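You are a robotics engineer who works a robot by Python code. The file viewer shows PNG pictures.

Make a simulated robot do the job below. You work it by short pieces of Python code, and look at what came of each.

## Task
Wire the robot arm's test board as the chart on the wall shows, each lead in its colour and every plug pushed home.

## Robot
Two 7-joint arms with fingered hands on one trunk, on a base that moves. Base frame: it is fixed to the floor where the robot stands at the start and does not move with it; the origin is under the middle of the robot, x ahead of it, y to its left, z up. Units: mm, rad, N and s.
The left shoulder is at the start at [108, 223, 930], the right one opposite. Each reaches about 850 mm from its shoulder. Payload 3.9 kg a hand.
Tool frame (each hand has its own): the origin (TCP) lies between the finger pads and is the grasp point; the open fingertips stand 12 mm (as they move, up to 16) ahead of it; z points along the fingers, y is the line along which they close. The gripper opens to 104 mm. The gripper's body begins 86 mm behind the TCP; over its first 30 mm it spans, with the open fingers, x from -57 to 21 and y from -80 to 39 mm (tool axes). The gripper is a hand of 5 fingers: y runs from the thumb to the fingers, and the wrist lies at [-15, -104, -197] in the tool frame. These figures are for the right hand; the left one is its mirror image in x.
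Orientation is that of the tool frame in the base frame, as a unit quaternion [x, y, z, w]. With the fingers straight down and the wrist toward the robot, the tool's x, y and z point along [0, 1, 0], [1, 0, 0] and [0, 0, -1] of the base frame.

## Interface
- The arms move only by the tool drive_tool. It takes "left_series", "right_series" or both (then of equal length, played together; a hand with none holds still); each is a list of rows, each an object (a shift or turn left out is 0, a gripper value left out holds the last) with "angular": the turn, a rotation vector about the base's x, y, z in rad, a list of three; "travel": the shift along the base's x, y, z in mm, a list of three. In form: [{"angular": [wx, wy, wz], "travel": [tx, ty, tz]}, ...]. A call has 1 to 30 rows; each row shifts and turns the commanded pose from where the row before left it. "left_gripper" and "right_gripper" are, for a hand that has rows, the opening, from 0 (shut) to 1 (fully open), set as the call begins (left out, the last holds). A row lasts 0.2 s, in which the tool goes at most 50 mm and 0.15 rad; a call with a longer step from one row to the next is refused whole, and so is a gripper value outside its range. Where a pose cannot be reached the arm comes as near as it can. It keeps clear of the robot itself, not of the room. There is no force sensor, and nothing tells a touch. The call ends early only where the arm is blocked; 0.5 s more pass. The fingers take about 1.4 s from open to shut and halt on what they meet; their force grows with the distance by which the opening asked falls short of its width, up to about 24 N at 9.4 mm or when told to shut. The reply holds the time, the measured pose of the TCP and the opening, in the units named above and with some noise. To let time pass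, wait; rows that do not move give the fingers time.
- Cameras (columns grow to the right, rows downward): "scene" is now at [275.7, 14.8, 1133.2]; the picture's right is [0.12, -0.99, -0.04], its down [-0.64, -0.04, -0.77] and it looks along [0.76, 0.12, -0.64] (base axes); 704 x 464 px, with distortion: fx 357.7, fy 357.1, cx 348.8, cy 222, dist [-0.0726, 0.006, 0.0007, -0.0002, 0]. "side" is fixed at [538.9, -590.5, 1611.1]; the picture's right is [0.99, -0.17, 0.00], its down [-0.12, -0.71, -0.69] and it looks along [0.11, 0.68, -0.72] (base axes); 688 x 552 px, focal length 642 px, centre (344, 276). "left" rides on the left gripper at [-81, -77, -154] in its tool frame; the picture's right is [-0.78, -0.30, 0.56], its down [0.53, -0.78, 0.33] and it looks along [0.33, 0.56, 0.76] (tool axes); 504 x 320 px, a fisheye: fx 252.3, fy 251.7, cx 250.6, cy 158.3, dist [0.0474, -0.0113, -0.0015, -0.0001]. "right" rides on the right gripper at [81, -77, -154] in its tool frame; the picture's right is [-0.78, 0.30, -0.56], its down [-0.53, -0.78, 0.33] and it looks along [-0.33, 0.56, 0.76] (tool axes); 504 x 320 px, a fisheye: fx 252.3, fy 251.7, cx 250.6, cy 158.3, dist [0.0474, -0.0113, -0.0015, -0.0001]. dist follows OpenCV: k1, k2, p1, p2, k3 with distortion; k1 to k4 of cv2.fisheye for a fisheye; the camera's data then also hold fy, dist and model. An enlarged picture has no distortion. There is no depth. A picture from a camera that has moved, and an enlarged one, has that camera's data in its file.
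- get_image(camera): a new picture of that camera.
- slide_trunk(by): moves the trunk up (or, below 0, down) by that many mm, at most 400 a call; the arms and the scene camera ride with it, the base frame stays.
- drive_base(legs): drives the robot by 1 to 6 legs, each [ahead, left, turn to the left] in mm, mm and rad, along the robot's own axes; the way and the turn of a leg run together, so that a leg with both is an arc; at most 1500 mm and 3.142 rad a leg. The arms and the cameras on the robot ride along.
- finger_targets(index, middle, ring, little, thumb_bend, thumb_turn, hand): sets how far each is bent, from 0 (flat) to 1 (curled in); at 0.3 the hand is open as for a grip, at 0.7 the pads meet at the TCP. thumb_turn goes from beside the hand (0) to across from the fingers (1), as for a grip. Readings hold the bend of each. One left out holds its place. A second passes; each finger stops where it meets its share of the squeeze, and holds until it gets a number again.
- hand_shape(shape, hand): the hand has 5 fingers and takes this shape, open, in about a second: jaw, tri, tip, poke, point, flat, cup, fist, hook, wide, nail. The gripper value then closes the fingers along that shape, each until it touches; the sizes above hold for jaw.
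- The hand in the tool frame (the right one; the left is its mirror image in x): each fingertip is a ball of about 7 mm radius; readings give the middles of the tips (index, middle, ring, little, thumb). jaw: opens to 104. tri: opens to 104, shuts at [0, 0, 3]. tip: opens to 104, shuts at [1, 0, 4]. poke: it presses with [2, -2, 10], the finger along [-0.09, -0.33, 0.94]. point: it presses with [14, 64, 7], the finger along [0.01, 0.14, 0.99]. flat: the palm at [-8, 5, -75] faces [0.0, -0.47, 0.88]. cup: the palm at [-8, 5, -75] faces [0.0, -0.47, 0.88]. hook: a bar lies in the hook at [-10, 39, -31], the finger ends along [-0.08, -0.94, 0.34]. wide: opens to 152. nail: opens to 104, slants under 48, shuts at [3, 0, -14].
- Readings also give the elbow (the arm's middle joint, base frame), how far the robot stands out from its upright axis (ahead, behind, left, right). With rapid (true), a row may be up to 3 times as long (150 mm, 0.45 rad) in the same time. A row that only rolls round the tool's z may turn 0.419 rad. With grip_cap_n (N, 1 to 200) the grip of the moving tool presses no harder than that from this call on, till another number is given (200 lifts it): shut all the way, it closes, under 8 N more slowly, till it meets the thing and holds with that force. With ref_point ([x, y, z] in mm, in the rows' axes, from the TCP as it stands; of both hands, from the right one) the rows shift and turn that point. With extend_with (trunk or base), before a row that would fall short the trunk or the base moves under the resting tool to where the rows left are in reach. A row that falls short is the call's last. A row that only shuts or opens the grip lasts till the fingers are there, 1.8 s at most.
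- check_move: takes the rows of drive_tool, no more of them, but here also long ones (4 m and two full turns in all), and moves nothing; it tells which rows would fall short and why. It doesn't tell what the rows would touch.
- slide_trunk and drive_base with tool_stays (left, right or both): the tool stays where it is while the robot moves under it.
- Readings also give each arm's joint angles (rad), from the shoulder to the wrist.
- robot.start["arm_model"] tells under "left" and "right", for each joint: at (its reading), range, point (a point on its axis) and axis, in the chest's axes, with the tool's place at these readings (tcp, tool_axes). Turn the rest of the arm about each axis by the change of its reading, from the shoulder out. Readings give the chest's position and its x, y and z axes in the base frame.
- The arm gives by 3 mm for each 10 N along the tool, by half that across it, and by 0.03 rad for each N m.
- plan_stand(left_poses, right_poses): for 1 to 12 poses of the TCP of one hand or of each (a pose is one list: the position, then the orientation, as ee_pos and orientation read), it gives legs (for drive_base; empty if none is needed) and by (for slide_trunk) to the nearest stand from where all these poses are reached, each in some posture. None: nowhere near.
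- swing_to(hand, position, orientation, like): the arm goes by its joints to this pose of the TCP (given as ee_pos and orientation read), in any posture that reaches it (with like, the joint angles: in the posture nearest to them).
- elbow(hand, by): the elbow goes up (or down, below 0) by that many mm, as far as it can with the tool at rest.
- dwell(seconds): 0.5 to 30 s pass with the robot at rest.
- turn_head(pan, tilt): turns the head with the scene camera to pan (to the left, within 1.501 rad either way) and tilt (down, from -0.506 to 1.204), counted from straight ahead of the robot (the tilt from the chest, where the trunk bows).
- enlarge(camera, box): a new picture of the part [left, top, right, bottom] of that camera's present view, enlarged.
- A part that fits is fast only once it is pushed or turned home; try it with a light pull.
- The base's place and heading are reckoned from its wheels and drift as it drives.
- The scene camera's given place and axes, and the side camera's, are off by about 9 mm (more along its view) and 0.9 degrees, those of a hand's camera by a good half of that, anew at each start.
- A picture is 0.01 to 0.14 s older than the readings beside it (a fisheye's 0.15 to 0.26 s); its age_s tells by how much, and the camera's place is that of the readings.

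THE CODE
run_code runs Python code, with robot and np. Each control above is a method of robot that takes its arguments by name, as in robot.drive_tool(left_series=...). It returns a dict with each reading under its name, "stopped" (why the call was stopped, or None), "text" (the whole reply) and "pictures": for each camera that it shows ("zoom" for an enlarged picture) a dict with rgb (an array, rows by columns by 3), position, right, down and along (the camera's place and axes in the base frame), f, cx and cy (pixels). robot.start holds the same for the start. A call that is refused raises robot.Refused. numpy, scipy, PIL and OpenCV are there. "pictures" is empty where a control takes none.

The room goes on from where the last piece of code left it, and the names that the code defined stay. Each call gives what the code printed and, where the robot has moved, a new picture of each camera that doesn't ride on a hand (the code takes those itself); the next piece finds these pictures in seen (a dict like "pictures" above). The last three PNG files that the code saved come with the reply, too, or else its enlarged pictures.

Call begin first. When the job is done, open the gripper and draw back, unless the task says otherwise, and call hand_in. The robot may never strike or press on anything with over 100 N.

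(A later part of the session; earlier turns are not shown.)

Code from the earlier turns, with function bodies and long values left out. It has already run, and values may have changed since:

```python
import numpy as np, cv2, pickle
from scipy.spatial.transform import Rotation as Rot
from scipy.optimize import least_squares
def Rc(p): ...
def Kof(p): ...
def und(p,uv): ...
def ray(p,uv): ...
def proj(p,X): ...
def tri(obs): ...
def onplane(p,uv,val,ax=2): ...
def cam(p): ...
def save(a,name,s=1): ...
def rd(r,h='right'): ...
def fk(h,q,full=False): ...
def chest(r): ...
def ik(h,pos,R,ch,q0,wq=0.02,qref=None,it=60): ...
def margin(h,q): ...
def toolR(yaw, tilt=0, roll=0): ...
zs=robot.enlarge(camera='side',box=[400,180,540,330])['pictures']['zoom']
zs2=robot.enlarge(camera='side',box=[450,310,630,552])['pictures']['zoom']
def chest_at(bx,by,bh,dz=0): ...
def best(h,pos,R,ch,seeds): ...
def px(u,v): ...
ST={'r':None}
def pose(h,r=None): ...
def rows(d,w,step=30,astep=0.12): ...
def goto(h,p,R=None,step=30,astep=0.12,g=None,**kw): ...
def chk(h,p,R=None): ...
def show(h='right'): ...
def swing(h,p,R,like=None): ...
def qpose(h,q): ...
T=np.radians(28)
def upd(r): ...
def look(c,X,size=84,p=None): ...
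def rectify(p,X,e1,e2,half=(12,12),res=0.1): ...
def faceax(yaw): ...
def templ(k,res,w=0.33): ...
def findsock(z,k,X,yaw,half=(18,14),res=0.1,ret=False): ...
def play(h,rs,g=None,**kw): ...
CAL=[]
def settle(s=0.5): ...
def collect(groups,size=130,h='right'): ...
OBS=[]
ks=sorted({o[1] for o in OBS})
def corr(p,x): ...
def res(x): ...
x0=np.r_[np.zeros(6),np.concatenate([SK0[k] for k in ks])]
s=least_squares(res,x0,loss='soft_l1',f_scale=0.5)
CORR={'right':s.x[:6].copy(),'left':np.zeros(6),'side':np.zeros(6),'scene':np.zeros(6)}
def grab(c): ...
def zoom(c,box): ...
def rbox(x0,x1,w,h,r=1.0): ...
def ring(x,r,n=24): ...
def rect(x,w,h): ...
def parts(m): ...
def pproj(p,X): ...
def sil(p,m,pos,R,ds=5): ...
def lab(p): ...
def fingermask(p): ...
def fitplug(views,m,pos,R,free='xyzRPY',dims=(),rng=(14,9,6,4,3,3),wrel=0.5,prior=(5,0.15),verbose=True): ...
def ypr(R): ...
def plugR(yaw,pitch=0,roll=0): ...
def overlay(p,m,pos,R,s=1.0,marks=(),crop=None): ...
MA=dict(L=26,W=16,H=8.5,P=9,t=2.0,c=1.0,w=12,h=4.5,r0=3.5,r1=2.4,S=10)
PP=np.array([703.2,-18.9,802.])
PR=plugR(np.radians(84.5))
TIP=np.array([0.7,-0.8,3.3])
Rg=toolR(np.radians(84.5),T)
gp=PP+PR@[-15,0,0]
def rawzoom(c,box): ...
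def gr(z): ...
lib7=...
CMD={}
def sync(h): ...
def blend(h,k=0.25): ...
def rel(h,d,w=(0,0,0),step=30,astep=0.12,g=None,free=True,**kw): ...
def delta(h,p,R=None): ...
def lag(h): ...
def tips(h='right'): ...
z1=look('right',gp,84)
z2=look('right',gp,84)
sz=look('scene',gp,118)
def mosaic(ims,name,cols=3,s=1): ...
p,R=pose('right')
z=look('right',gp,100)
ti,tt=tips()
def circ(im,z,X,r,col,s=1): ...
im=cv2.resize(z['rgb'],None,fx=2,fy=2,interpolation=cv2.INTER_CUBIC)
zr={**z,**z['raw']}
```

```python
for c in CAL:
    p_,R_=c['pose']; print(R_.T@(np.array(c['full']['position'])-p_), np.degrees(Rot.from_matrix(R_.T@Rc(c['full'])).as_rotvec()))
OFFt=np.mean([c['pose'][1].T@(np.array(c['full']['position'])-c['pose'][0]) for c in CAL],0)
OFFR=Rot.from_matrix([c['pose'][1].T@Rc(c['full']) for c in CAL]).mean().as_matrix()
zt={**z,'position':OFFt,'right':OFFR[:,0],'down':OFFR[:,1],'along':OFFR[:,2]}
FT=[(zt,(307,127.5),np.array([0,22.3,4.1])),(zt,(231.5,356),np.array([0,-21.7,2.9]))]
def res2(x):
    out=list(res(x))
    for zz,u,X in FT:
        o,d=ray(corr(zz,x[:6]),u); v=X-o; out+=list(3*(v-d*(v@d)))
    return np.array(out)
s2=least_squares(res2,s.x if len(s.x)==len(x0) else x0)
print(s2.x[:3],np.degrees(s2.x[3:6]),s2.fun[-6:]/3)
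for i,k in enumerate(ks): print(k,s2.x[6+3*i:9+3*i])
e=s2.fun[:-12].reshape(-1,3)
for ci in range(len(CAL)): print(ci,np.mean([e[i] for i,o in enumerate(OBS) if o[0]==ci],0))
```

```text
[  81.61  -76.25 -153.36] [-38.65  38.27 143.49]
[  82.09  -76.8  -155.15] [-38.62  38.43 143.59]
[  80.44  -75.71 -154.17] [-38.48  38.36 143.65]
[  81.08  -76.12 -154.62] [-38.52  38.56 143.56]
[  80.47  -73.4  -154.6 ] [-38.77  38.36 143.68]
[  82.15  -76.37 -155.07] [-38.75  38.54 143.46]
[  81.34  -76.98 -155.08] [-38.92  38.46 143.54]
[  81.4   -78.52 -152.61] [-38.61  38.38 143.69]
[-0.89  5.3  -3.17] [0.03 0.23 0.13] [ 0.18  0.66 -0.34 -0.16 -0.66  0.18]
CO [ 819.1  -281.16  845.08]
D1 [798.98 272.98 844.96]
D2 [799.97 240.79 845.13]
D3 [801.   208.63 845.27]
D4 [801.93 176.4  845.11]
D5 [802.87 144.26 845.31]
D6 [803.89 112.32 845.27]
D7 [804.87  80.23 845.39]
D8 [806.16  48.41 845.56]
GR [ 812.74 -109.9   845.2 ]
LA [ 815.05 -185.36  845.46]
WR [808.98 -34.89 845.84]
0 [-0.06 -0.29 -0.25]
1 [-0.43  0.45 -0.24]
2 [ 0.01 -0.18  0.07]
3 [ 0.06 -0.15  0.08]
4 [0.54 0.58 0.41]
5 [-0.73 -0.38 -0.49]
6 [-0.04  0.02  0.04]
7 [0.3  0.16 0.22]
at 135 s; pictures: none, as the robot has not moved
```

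```python
CORR['right']=s2.x[:6].copy(); SK={k:s2.x[6+3*i:9+3*i].copy() for i,k in enumerate(ks)}
def shifted(z,d): 
    q=dict(z); q['position']=np.array(z['position'])+d; return q
def pin(z,u,X):
    o,d=ray(z,u); v=X-o; return shifted(z,v-d*(v@d))
PP=np.array([703.2,-18.9,803.])
za=pin(z2,(174,151),PP+PR@[-.3,-7.6,4]); zb=pin(sz,(304,183),PP+PR@[-.3,-7.6,4])
pa,_,_=fitplug([za],MA,PP,PR,free='xy',rng=(6,4,3)); pb,_,_=fitplug([zb],MA,PP,PR,free='xy',rng=(4,3,2))
za=shifted(za,PP-pa); zb=shifted(zb,PP-pb)
print(tri([(za,(302,106)),(zb,(332,151))]))
sz2=look('scene',gp+[0,-20,0],70)
sd2=look('side',gp+[0,-20,0],100)
mosaic([cv2.resize(sz2['rgb'],None,fx=1.5,fy=1.5),sd2['rgb']],'a.png')
print(ST['r']['right_fingertips'])
```

```text
fit n 147 inl 0.9 pos [703.16 -18.78 803.  ] ypr [84.5 -0.   0. ] {}
fit n 46 inl 0.92 pos [703.75 -17.86 803.  ] ypr [84.5 -0.   0. ] {}
(array([721.6 , -35.61, 809.34]), [0.41, 0.41])
[[-0.4, 22.2, 3.6], [-8.7, -3.6, -47.0], [-25.4, -7.0, -56.3], [-36.0, -8.6, -61.6], [-0.8, -20.6, 2.4]]
at 135 s; pictures: a.png
```

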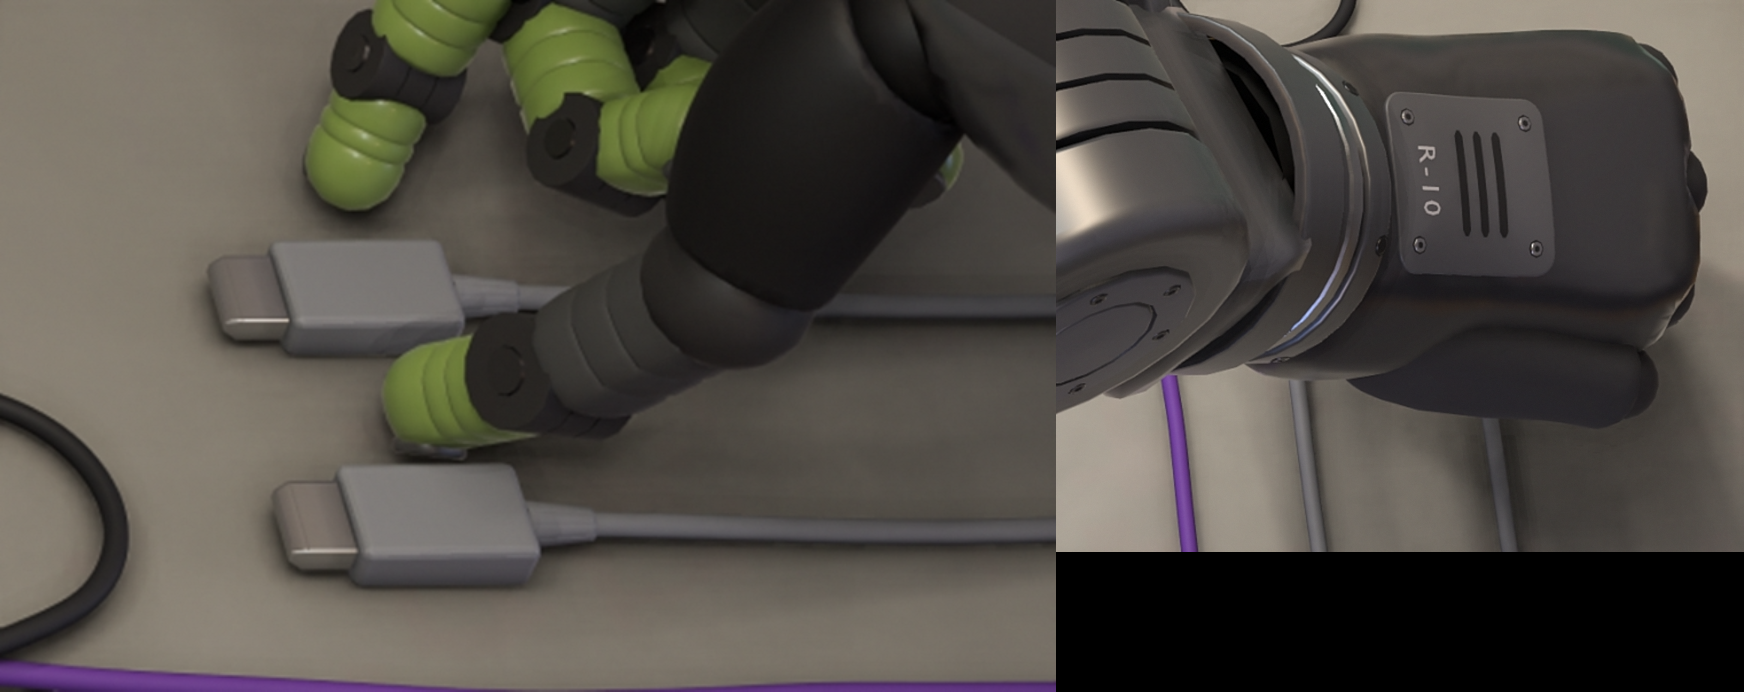

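```python
rel('right',[0,0,150],step=30)
hp=np.array(seen['scene']['position']); print(hp)
Rv=toolR(np.radians(130),np.radians(40)); pv=hp-520*Rv[:,0]; print(pv,chk('right',pv,Rv))
```

```text
[ 273.5  278.9 1437.8]
[ 529.55  -26.25 1103.55] every row is in reach
right fingertips at the last pose, as now bent (base frame): [[544.0, -10.0, 1100.0], [550.0, -57.0, 1134.0], [559.0, -73.0, 1130.0], [566.0, -83.0, 1128.0], [510.0, -39.0, 1101.0]]
at 137 s; pictures: scene, side
```

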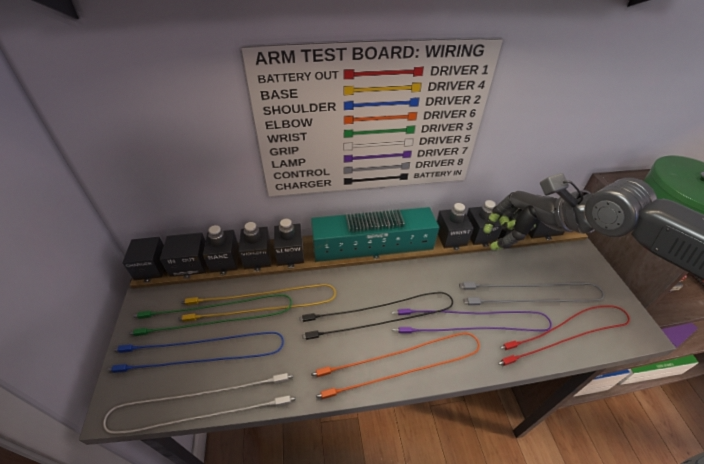

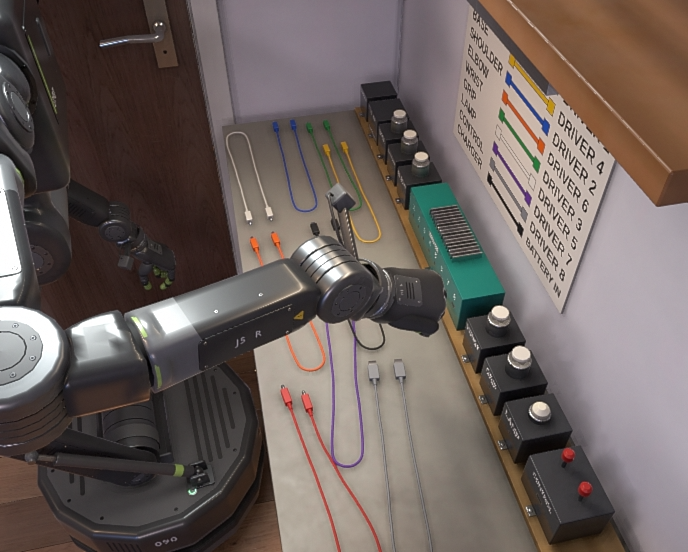

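```python
goto('right',[620,-30,1050],toolR(np.radians(100),T),step=40)
goto('right',pv,Rv,step=30); show()
upd(robot.turn_head(pan=-0.7,tilt=0.7)); settle()
def grid(im,half,res,step=10):
    im=im.copy()
    for a in np.arange(-200,201,step):
        x=int(round((a+half[0])/res)); y=int(round((a+half[1])/res)); col=(255,255,0) if a==0 else (0,255,255)
        if 0<=x<im.shape[1]: im[::4,x]=col
        if 0<=y<im.shape[0]: im[y,::4]=col
    return im
ims=[]
for sh,g in [('tip',0.13),('nail',0.13)]:
    upd(robot.hand_shape(shape=sh,hand='right')); rel('right',[0,0,0],g=g); settle(); print(tips(),ST['r']['right_width'])
    p,R=CMD['right']; z=look('scene',p+R@[0,0,-20],118)
    ims.append(grid(rectify(z,p+R@[0,0,-20],-R[:,1],R[:,2],(60,45),0.15),(60,45),0.15))
mosaic(ims,'a.png')
```

```text
right t 139.2 p [ 529.   -26.6 1104.5] x [-0.499, 0.588, 0.636] y [0.764, 0.645, 0.004] w 29.3 q [0.709, 1.843, -0.838, 1.869, 2.653, -1.141, -0.511] elb [244.7, -248.6, 1295.4]
(array([ 0.9, 13.4,  3.8]), array([  0.2, -15.2,   3. ])) 14.3
(array([  2.6,  13.6, -12.6]), array([  2.8, -16.1, -15.8])) 13.6
at 148 s; pictures: scene, side, a.png
```

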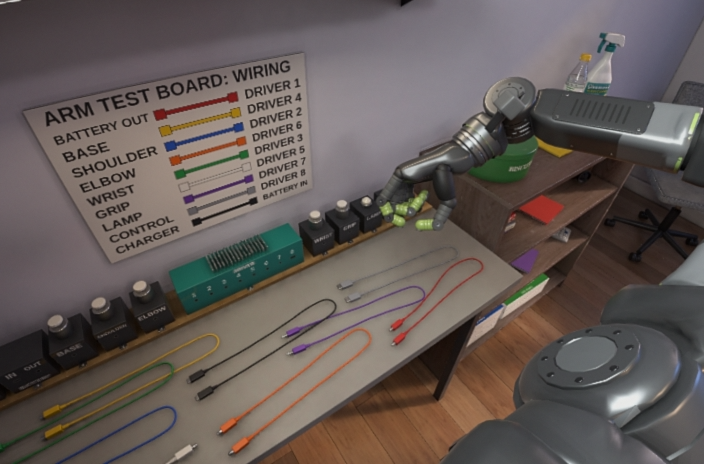

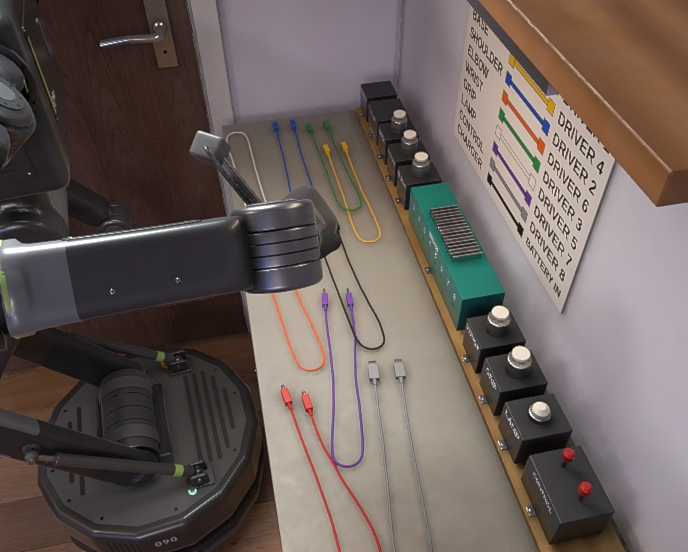

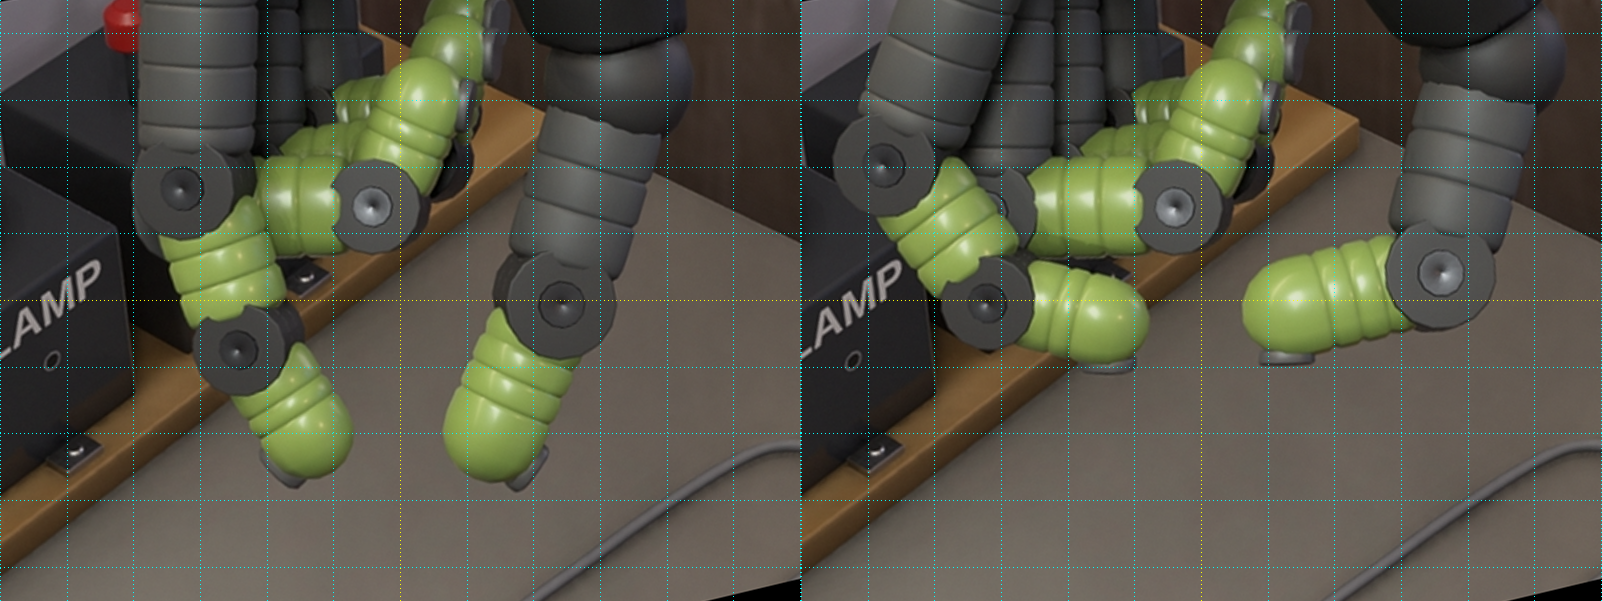

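```python
mosaic([CAL[i]['full']['rgb'] for i in (0,2,6,7)],'a.png',cols=2,s=1.8)
```

```text
at 148 s; pictures: a.png
```

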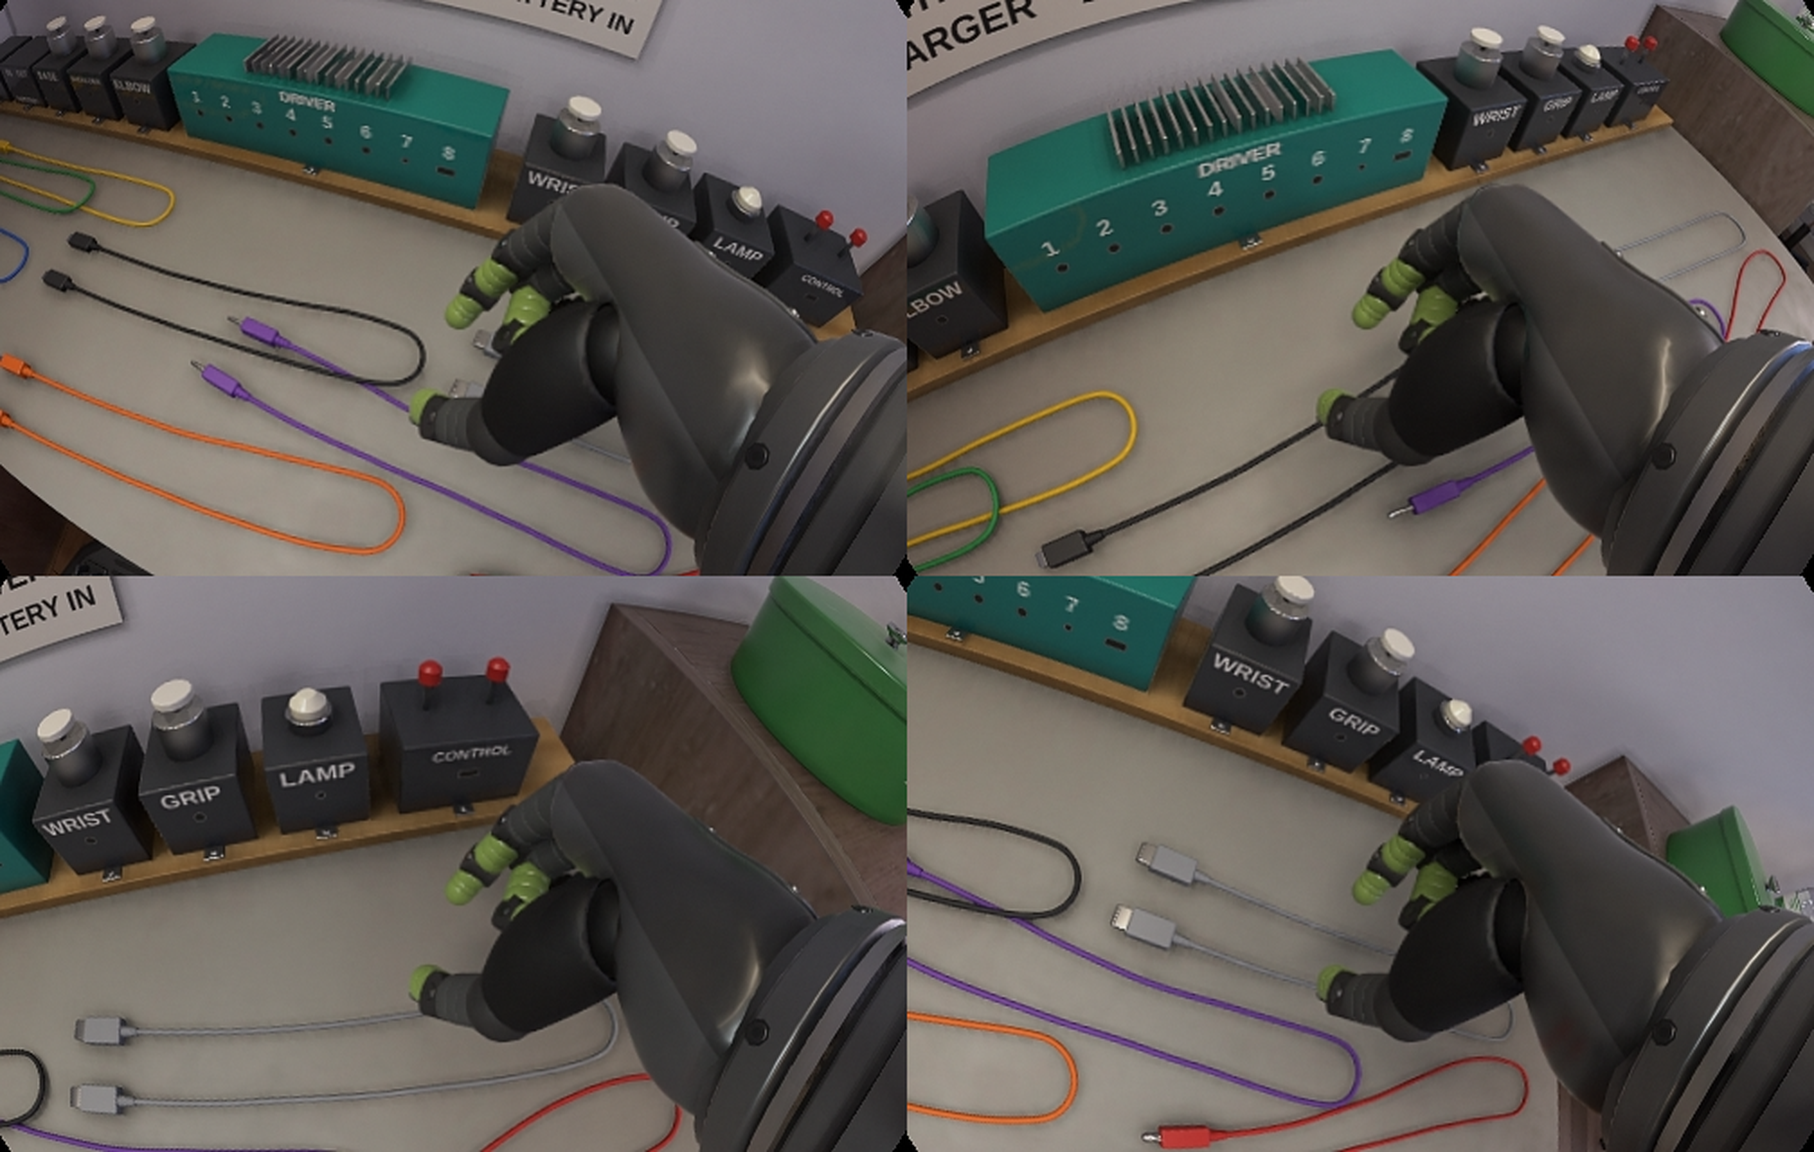

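```python
F=[corr(c['full'],CORR['right']) for c in CAL]
def fx(x,y): return ((x%907)/1.8-.2,(y%576)/1.8-.2)
print('chart',tri([(F[0],fx(638,58)),(F[6],fx(122,622))]))
print('drv top front R',tri([(F[0],fx(493,138)),(F[2],fx(1446,100))]),'rear R',tri([(F[0],fx(509,91)),(F[2],fx(1394,50))]))
print('cabinet corner',tri([(F[0],fx(905,228)),(F[6],fx(611,604))]),tri([(F[7],fx(1624,756)),(F[6],fx(611,604))]))
print('knob',tri([(F[0],fx(583,107)),(F[6],fx(55,722))]),'joy',tri([(F[0],fx(824,219)),(F[6],fx(430,672))]),tri([(F[0],fx(858,237)),(F[6],fx(498,668))]))
p,R=CMD['right']; hc=p+R@[85,-85,-165]
a=look('scene',hc,118); b=look('side',hc,115)
ia=grid(rectify(a,p+R@[85,-85,-165],-R[:,1],R[:,2],(50,50),0.2),(50,50),0.2)
print(R.T@(a['position']-hc),R.T@(b['position']-hc))
mosaic([a['rgb'],b['rgb']],'a.png')
```

```text
chart (array([917.82, -65.52, 930.83]), [1.02, 1.02])
drv top front R (array([810.39,  21.42, 885.35]), [0.28, 0.28]) rear R (array([874.21,  24.25, 887.86]), [0.11, 0.11])
cabinet corner (array([ 979.07, -467.43,  887.26]), [9.7, 9.7]) (array([ 926.22, -423.32,  921.13]), [0.2, 0.2])
knob (array([848.93, -31.6 , 909.51]), [0.37, 0.37]) joy (array([ 855.75, -257.45,  900.4 ]), [0.14, 0.14]) (array([ 857.34, -302.26,  900.62]), [0.0, 0.0])
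[419.46  50.72 145.08] [ -95.63 -270.24 -505.39]
at 148 s; pictures: a.png
```

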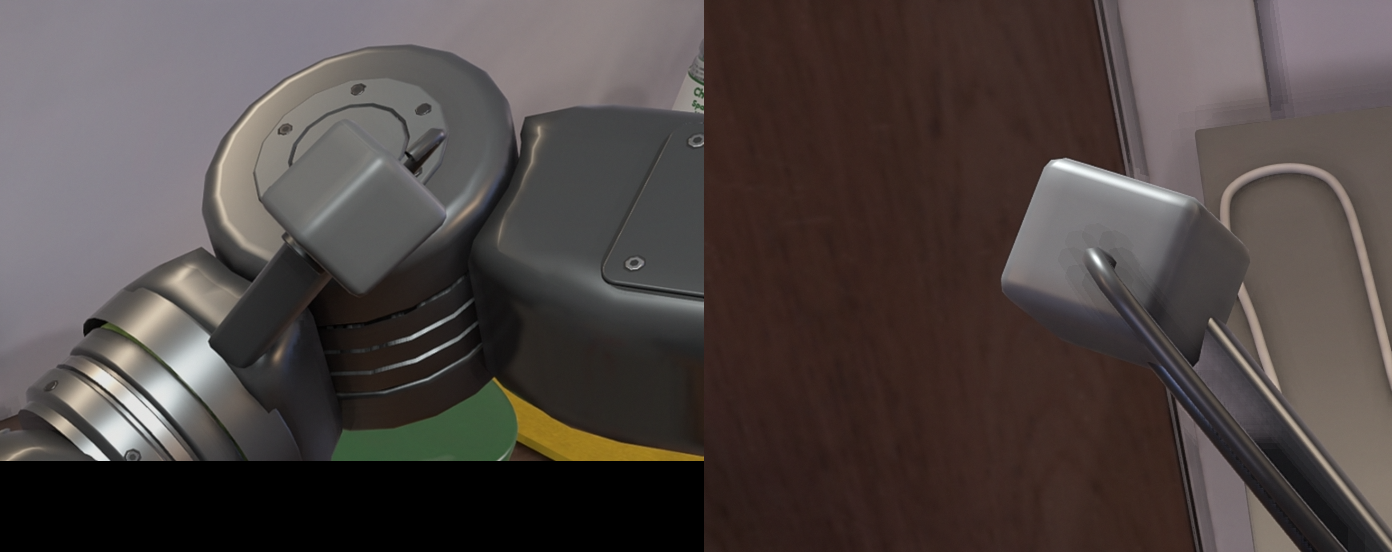

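```python
upd(robot.hand_shape(shape='tip',hand='right')); rel('right',[0,0,0],g=0.25)
upd(robot.turn_head(pan=-0.45,tilt=0.8))
goto('right',[620,-30,1050],toolR(np.radians(100),T),step=40)
T=np.radians(4); Rg=toolR(np.radians(84.5),T); TIP=np.array([0.5,-0.5,3.4])
gp=PP+PR@[-16,0,0]; gp[2]=807.5
goto('right',gp-Rg@TIP+[0,0,60],Rg); show()
goto('right',gp-Rg@TIP+[0,0,8],Rg,step=15); settle(); print(lag('right'))
for i in range(5):
    rel('right',[0,0,-2],free=False); print('tip z cmd',(CMD['right'][0]+Rg@TIP)[2].round(1),lag('right'),tips())
    if lag('right')[2]>2.2: break
settle(); z2=look('right',gp,84); sz=look('scene',gp,80)
mosaic([overlay(z2,MA,PP,PR),sz['rgb']],'a.png')
```

```text
right t 156.1 p [702.1 -33.1 868.9] x [0.093, 0.993, 0.072] y [0.996, -0.093, -0.005] w 25.7 q [0.236, 1.056, -0.393, 1.82, 0.677, -1.042, 0.777] elb [329.8, -197.3, 1071.7]
[-0.52  0.11 -1.32]
tip z cmd 813.0 [-0.52 -0.19 -0.12] (array([-0.3, 18.5,  3.3]), array([  0.7, -20.9,   3.1]))
tip z cmd 811.0 [-1.52 -1.79  1.38] (array([-0.3, 18.5,  3.3]), array([  0.7, -20.9,   3.1]))
tip z cmd 809.0 [-0.82 -0.09 -0.92] (array([-0.3, 18.5,  3.3]), array([  0.7, -20.9,   3.1]))
tip z cmd 807.0 [-0.32 -0.39  0.58] (array([-0.3, 18.5,  3.3]), array([  0.7, -20.9,   3.1]))
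tip z cmd 805.0 [-0.72 -0.29  2.58] (array([-0.3, 18.5,  3.3]), array([  0.7, -20.9,   3.1]))
at 161 s; pictures: scene, side, a.png
```

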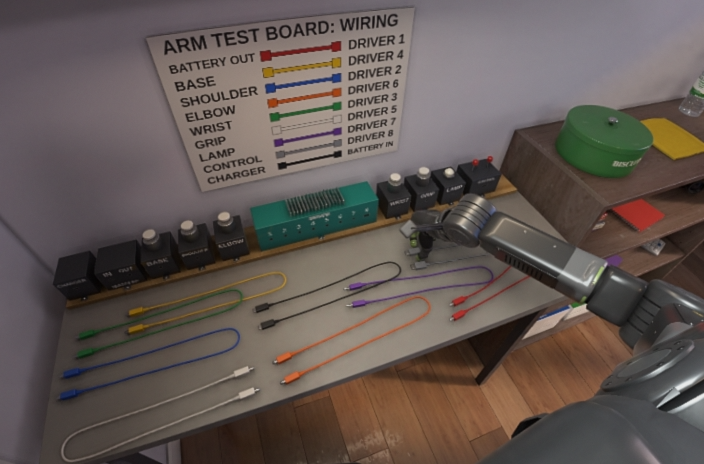

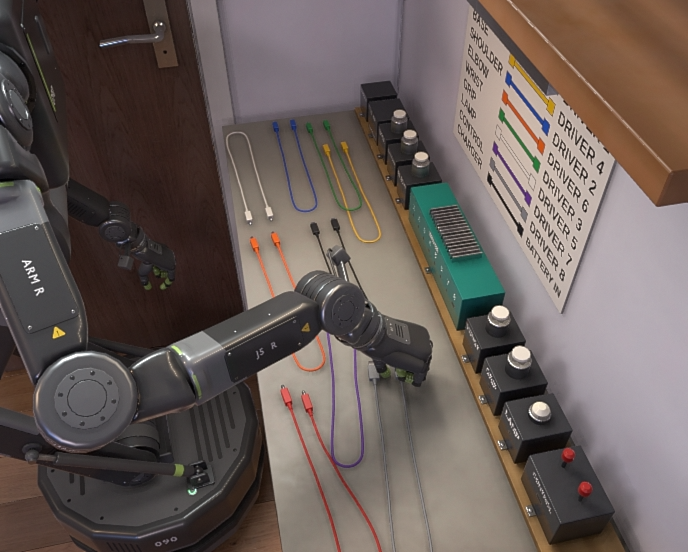

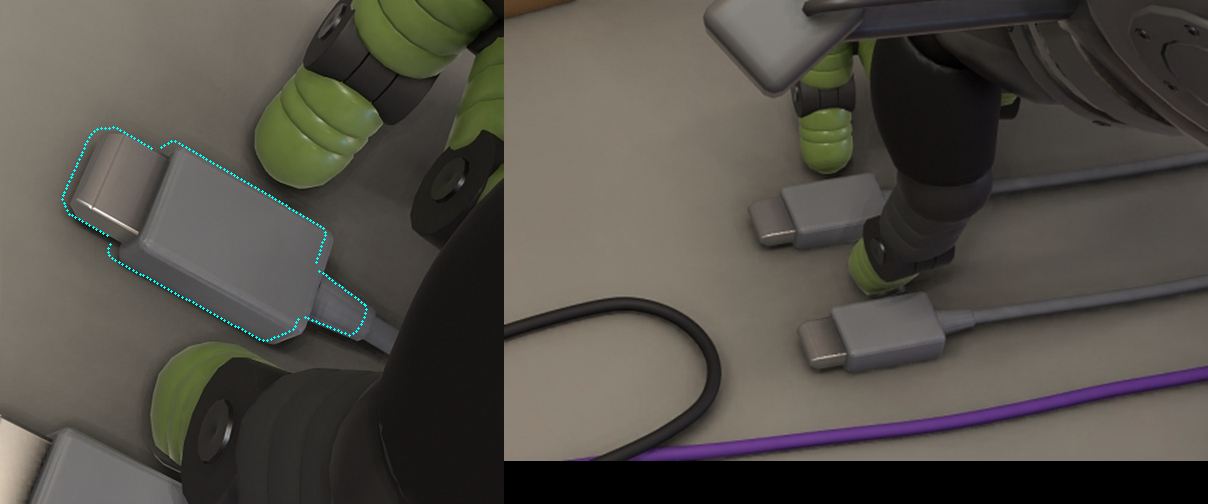

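```python
rel('right',[0,0,1.5],free=False)
rel('right',[0,0,0],g=0.0,grip_cap_n=10); settle(); print(ST['r']['right_width'],tips(),lag('right'))
za=look('right',gp,84)
rel('right',[0,0,25],step=6); settle(); print(ST['r']['right_width'],tips(),lag('right'))
zb=look('right',gp+[0,0,25],84); sz=look('scene',gp+[0,0,22],80)
mosaic([za['rgb'],zb['rgb'],sz['rgb']],'a.png')
```

```text
9.4 (array([ 1. , 12.2,  4.9]), array([ -0.7, -13.3,   2.6])) [ 1.38 -1.29  3.28]
8.5 (array([ 1.1, 12.7,  3.6]), array([ -0.4, -14.5,   3. ])) [ 0.66 -0.42  0.54]
at 165 s; pictures: scene, side, a.png
```

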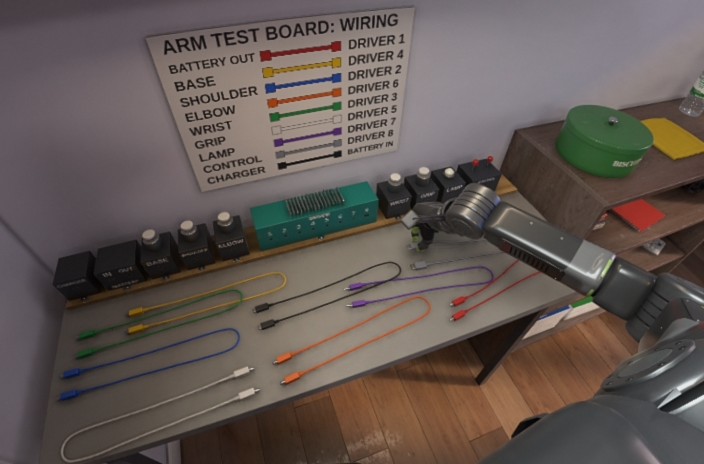

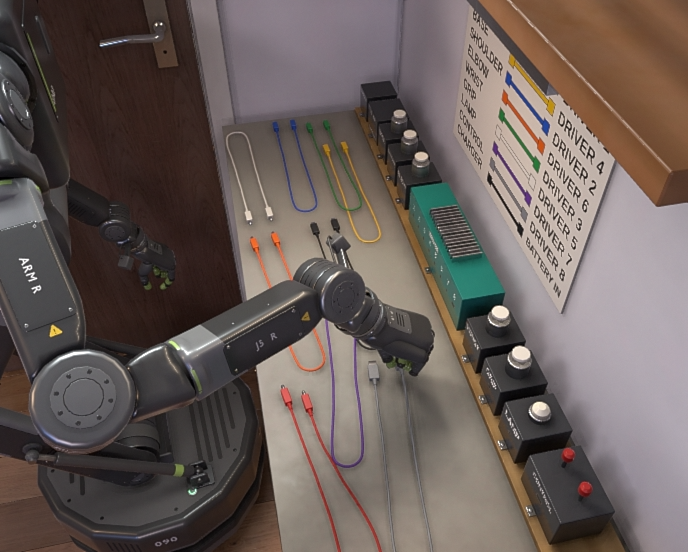

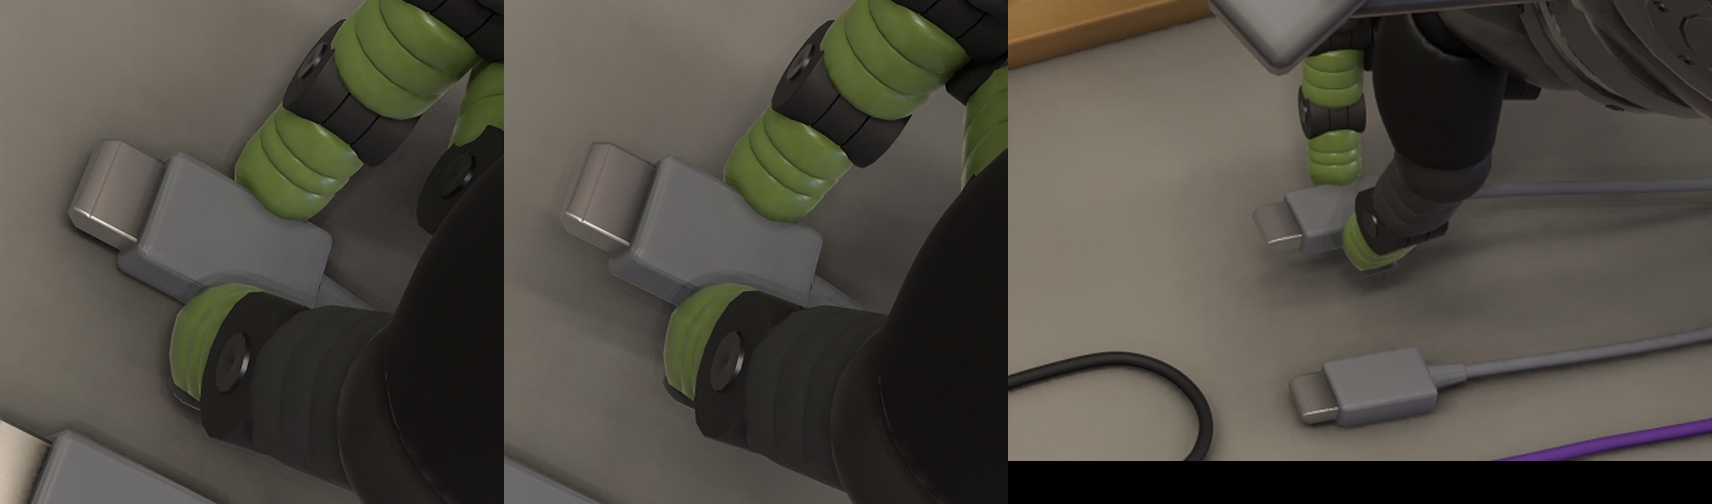

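```python
def f15(u): return ((u[0]+.5)/1.5-.5,(u[1]+.5)/1.5-.5)
SO=[(zs,f15(u),SK[k],1) for k,u in zip(['D1','D2','D3','D4','D5','D6','D7','D8'],[(202,193),(230,255),(260,321),(290,389),(320,459),(353,533),(387,609),(422,689)])]
SO+=[(zs2,f15(u),SK[k],1) for k,u in zip(['WR','GR','LA','CO'],[(289,120),(351,261),(421,418),(522,647)])]
SO+=[(zs2,f15((623,497)),np.array([855.75,-257.45,901]),.3),(zs2,f15((681,613)),np.array([857.34,-302.26,901]),.3),(zs,f15((474,660)),np.array([810.39,21.42,886]),.3),(zs,f15((710,620)),np.array([874.21,24.25,887]),.3),(zs2,f15((42,181)),PP+[0,0,4],1)]
def fitcam(SO,x0=np.zeros(6),pt=15,pr=0.02):
    def f(x):
        out=[]
        for z,u,X,w in SO:
            o,d=ray(corr({**z,**z.get('raw',{})},x),u); v=X-o; out+=list(w*(v-d*(v@d))/0.5)
        return np.r_[out,x[:3]/pt,x[3:]/pr]
    s=least_squares(f,x0,loss='soft_l1'); print(s.x[:3],np.degrees(s.x[3:]),np.linalg.norm(s.fun[:-6].reshape(-1,3),axis=1)/2); return s.x
CORR['side']=fitcam(SO)
settle(5); zc=look('right',gp+[0,0,25],84); print(ST['r']['right_width'])
pb,Rb,_=fitplug([zb],MA,PP+[0,0,24.5],PR,free='xyRPY',rng=(10,6,4,3))
pc,Rc_,_=fitplug([zc],MA,pb,Rb,free='xyRPY',rng=(6,4,3))
mosaic([overlay(zb,MA,pb,Rb),overlay(zc,MA,pc,Rc_)],'a.png',s=1.4)
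```

```text
[-4.15 -8.39 -6.66] [-0.14 -0.58  1.22] [0.74 0.51 0.19 0.16 0.22 0.3  0.53 0.39 0.46 0.41 0.17 0.3  0.4  0.43 0.42 1.   0.09]
7.6
fit n 53 inl 0.85 pos [702.97 -19.83 827.5 ] ypr [85.44  4.95  5.34] {}
fit n 93 inl 0.95 pos [702.37 -19.16 827.5 ] ypr [86.41  4.78  0.97] {}
at 170 s; pictures: scene, side, a.png
```

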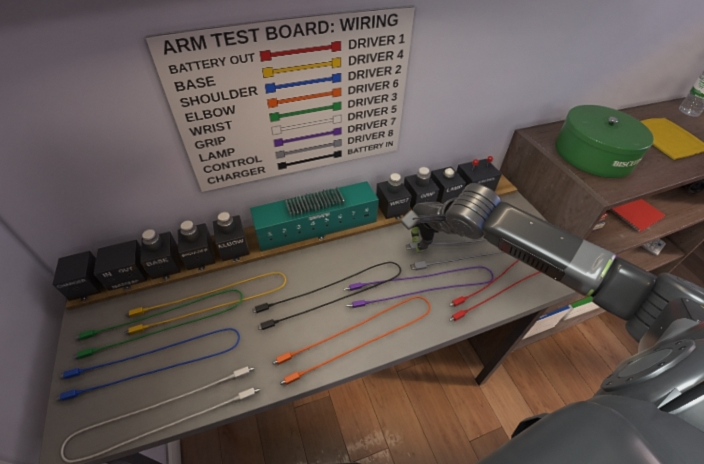

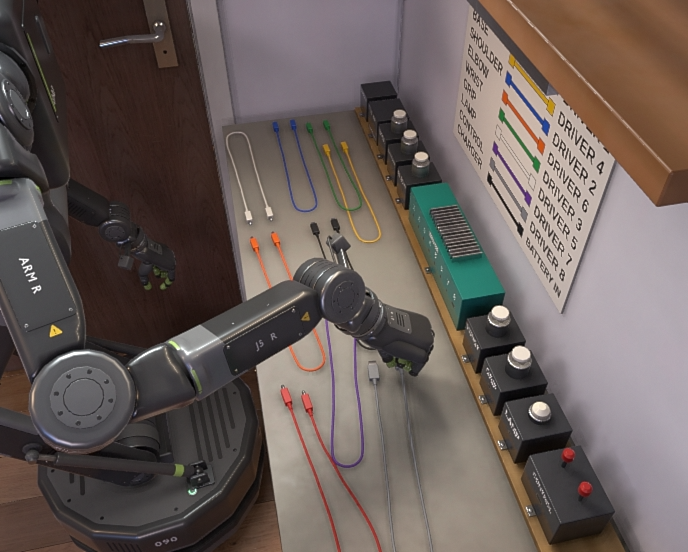

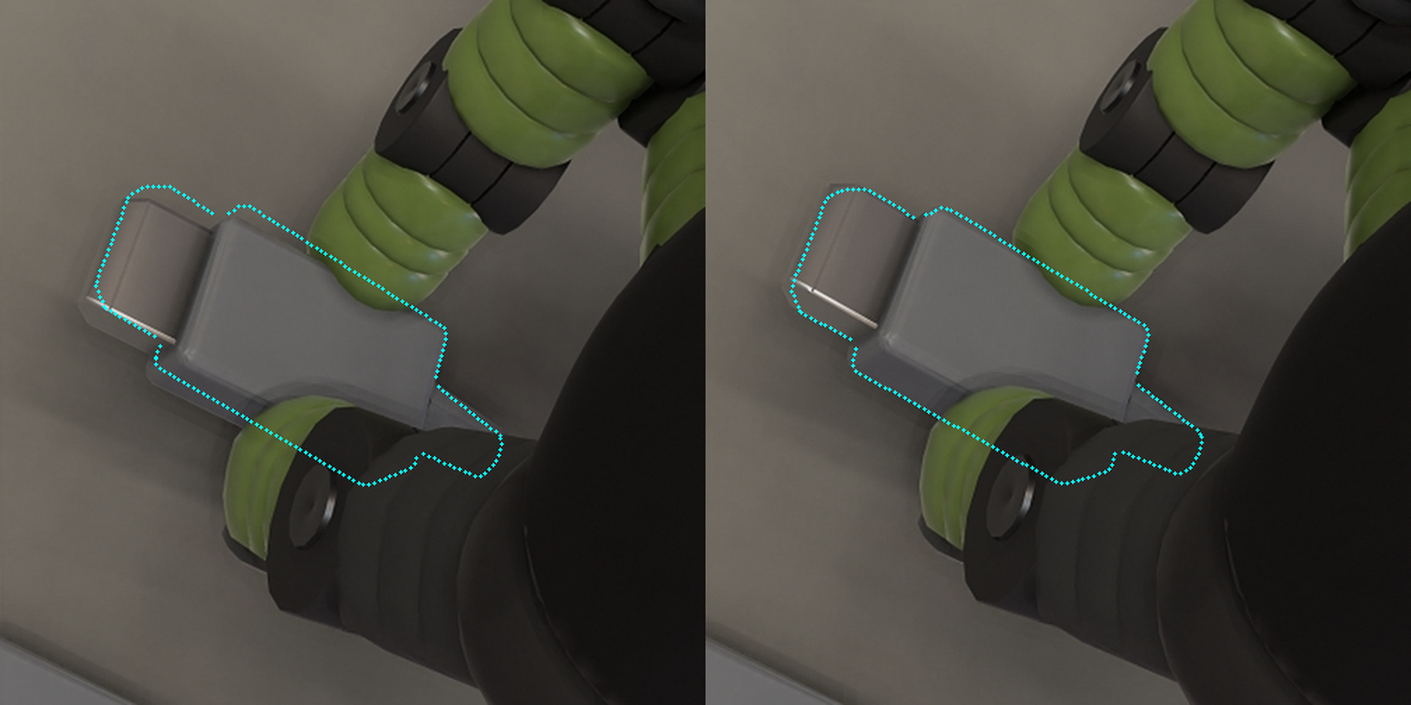

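```python
s1_=look('scene',gp+[0,0,22],60)
rel('right',[0,0,0],g=0.0,grip_cap_n=200); settle(); print(ST['r']['right_width'],tips(),ST['r']['time'])
zd=look('right',gp+[0,0,25],84); s2_=look('scene',gp+[0,0,22],60)
settle(4); ze=look('right',gp+[0,0,25],84); s3_=look('scene',gp+[0,0,22],60); print(ST['r']['right_width'],tips())
mosaic([zc['rgb'],zd['rgb'],ze['rgb']]+[s['rgb'][:,100:604] for s in (s1_,s2_,s3_)],'a.png')
```

```text
7.1 (array([ 0.9, 12.2,  4.3]), array([  1.4, -12.1,   3. ])) 171.1
7.0 (array([ 0.9, 12.2,  4.3]), array([  1.4, -12.1,   3. ]))
at 175 s; pictures: scene, side, a.png
```

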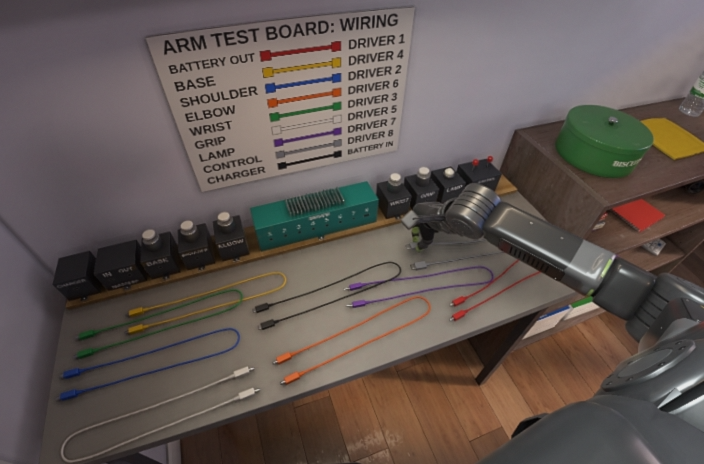

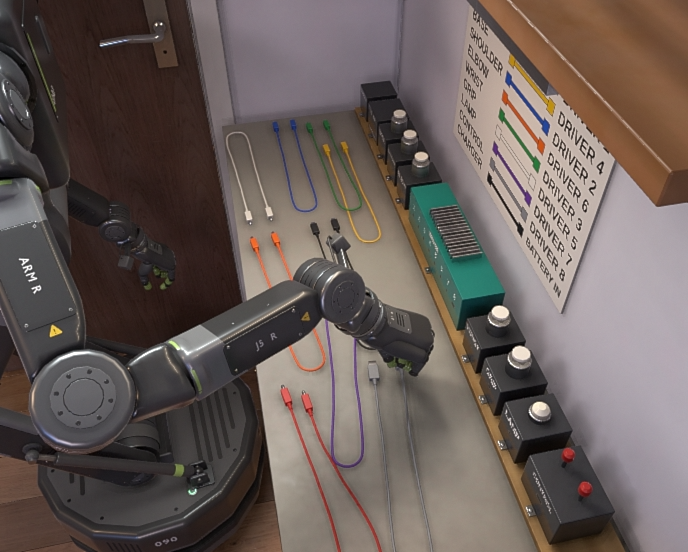

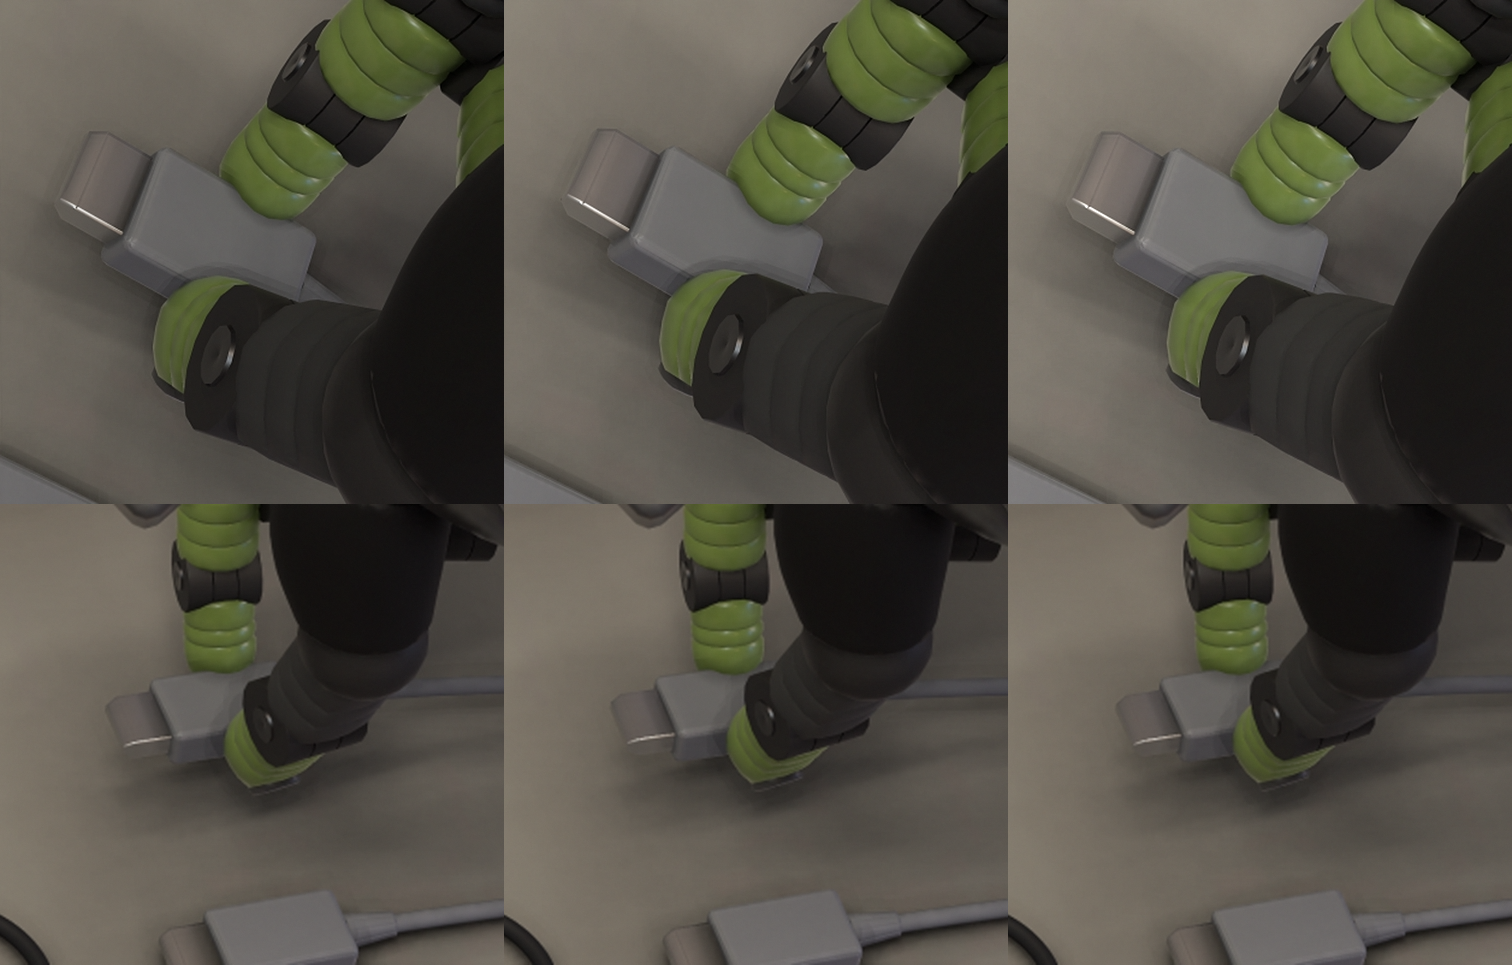

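```python
rel('right',[0,0,-24],step=8,free=False); rel('right',[0,0,0],g=0.25,grip_cap_n=10); settle()
rel('right',[0,0,45],step=15); 
upd(robot.hand_shape(shape='tri',hand='right')); rel('right',[0,0,0],g=0.25)
T=np.radians(1); Rg=toolR(np.radians(85),T); goto('right',CMD['right'][0],Rg); settle()
z=look('right',PP,84)
P1,R1,_=fitplug([z],MA,PP,PR,free='xyY',rng=(16,10,6,4,3))
p,R=CMD['right']; sz=look('scene',p+[0,0,-0]+R@[0,20,-30],118)
save(grid(rectify(sz,p+R@[0,30,-30],-R[:,0],R[:,2],(50,50),0.15),(50,50),0.15),'b.png')
save(overlay(z,MA,P1,R1,1.3),'a.png'); print(ST['r']['right_fingertips'])
```

```text
fit n 120 inl 0.83 pos [703.57 -20.18 803.  ] ypr [85.43 -0.    0.  ] {}
[[9.0, 19.1, 4.4], [-8.9, 19.8, 4.4], [-24.8, -6.8, -55.1], [-35.0, -7.2, -62.0], [0.4, -21.0, 2.2]]
at 183 s; pictures: scene, side, b.png, a.png
```

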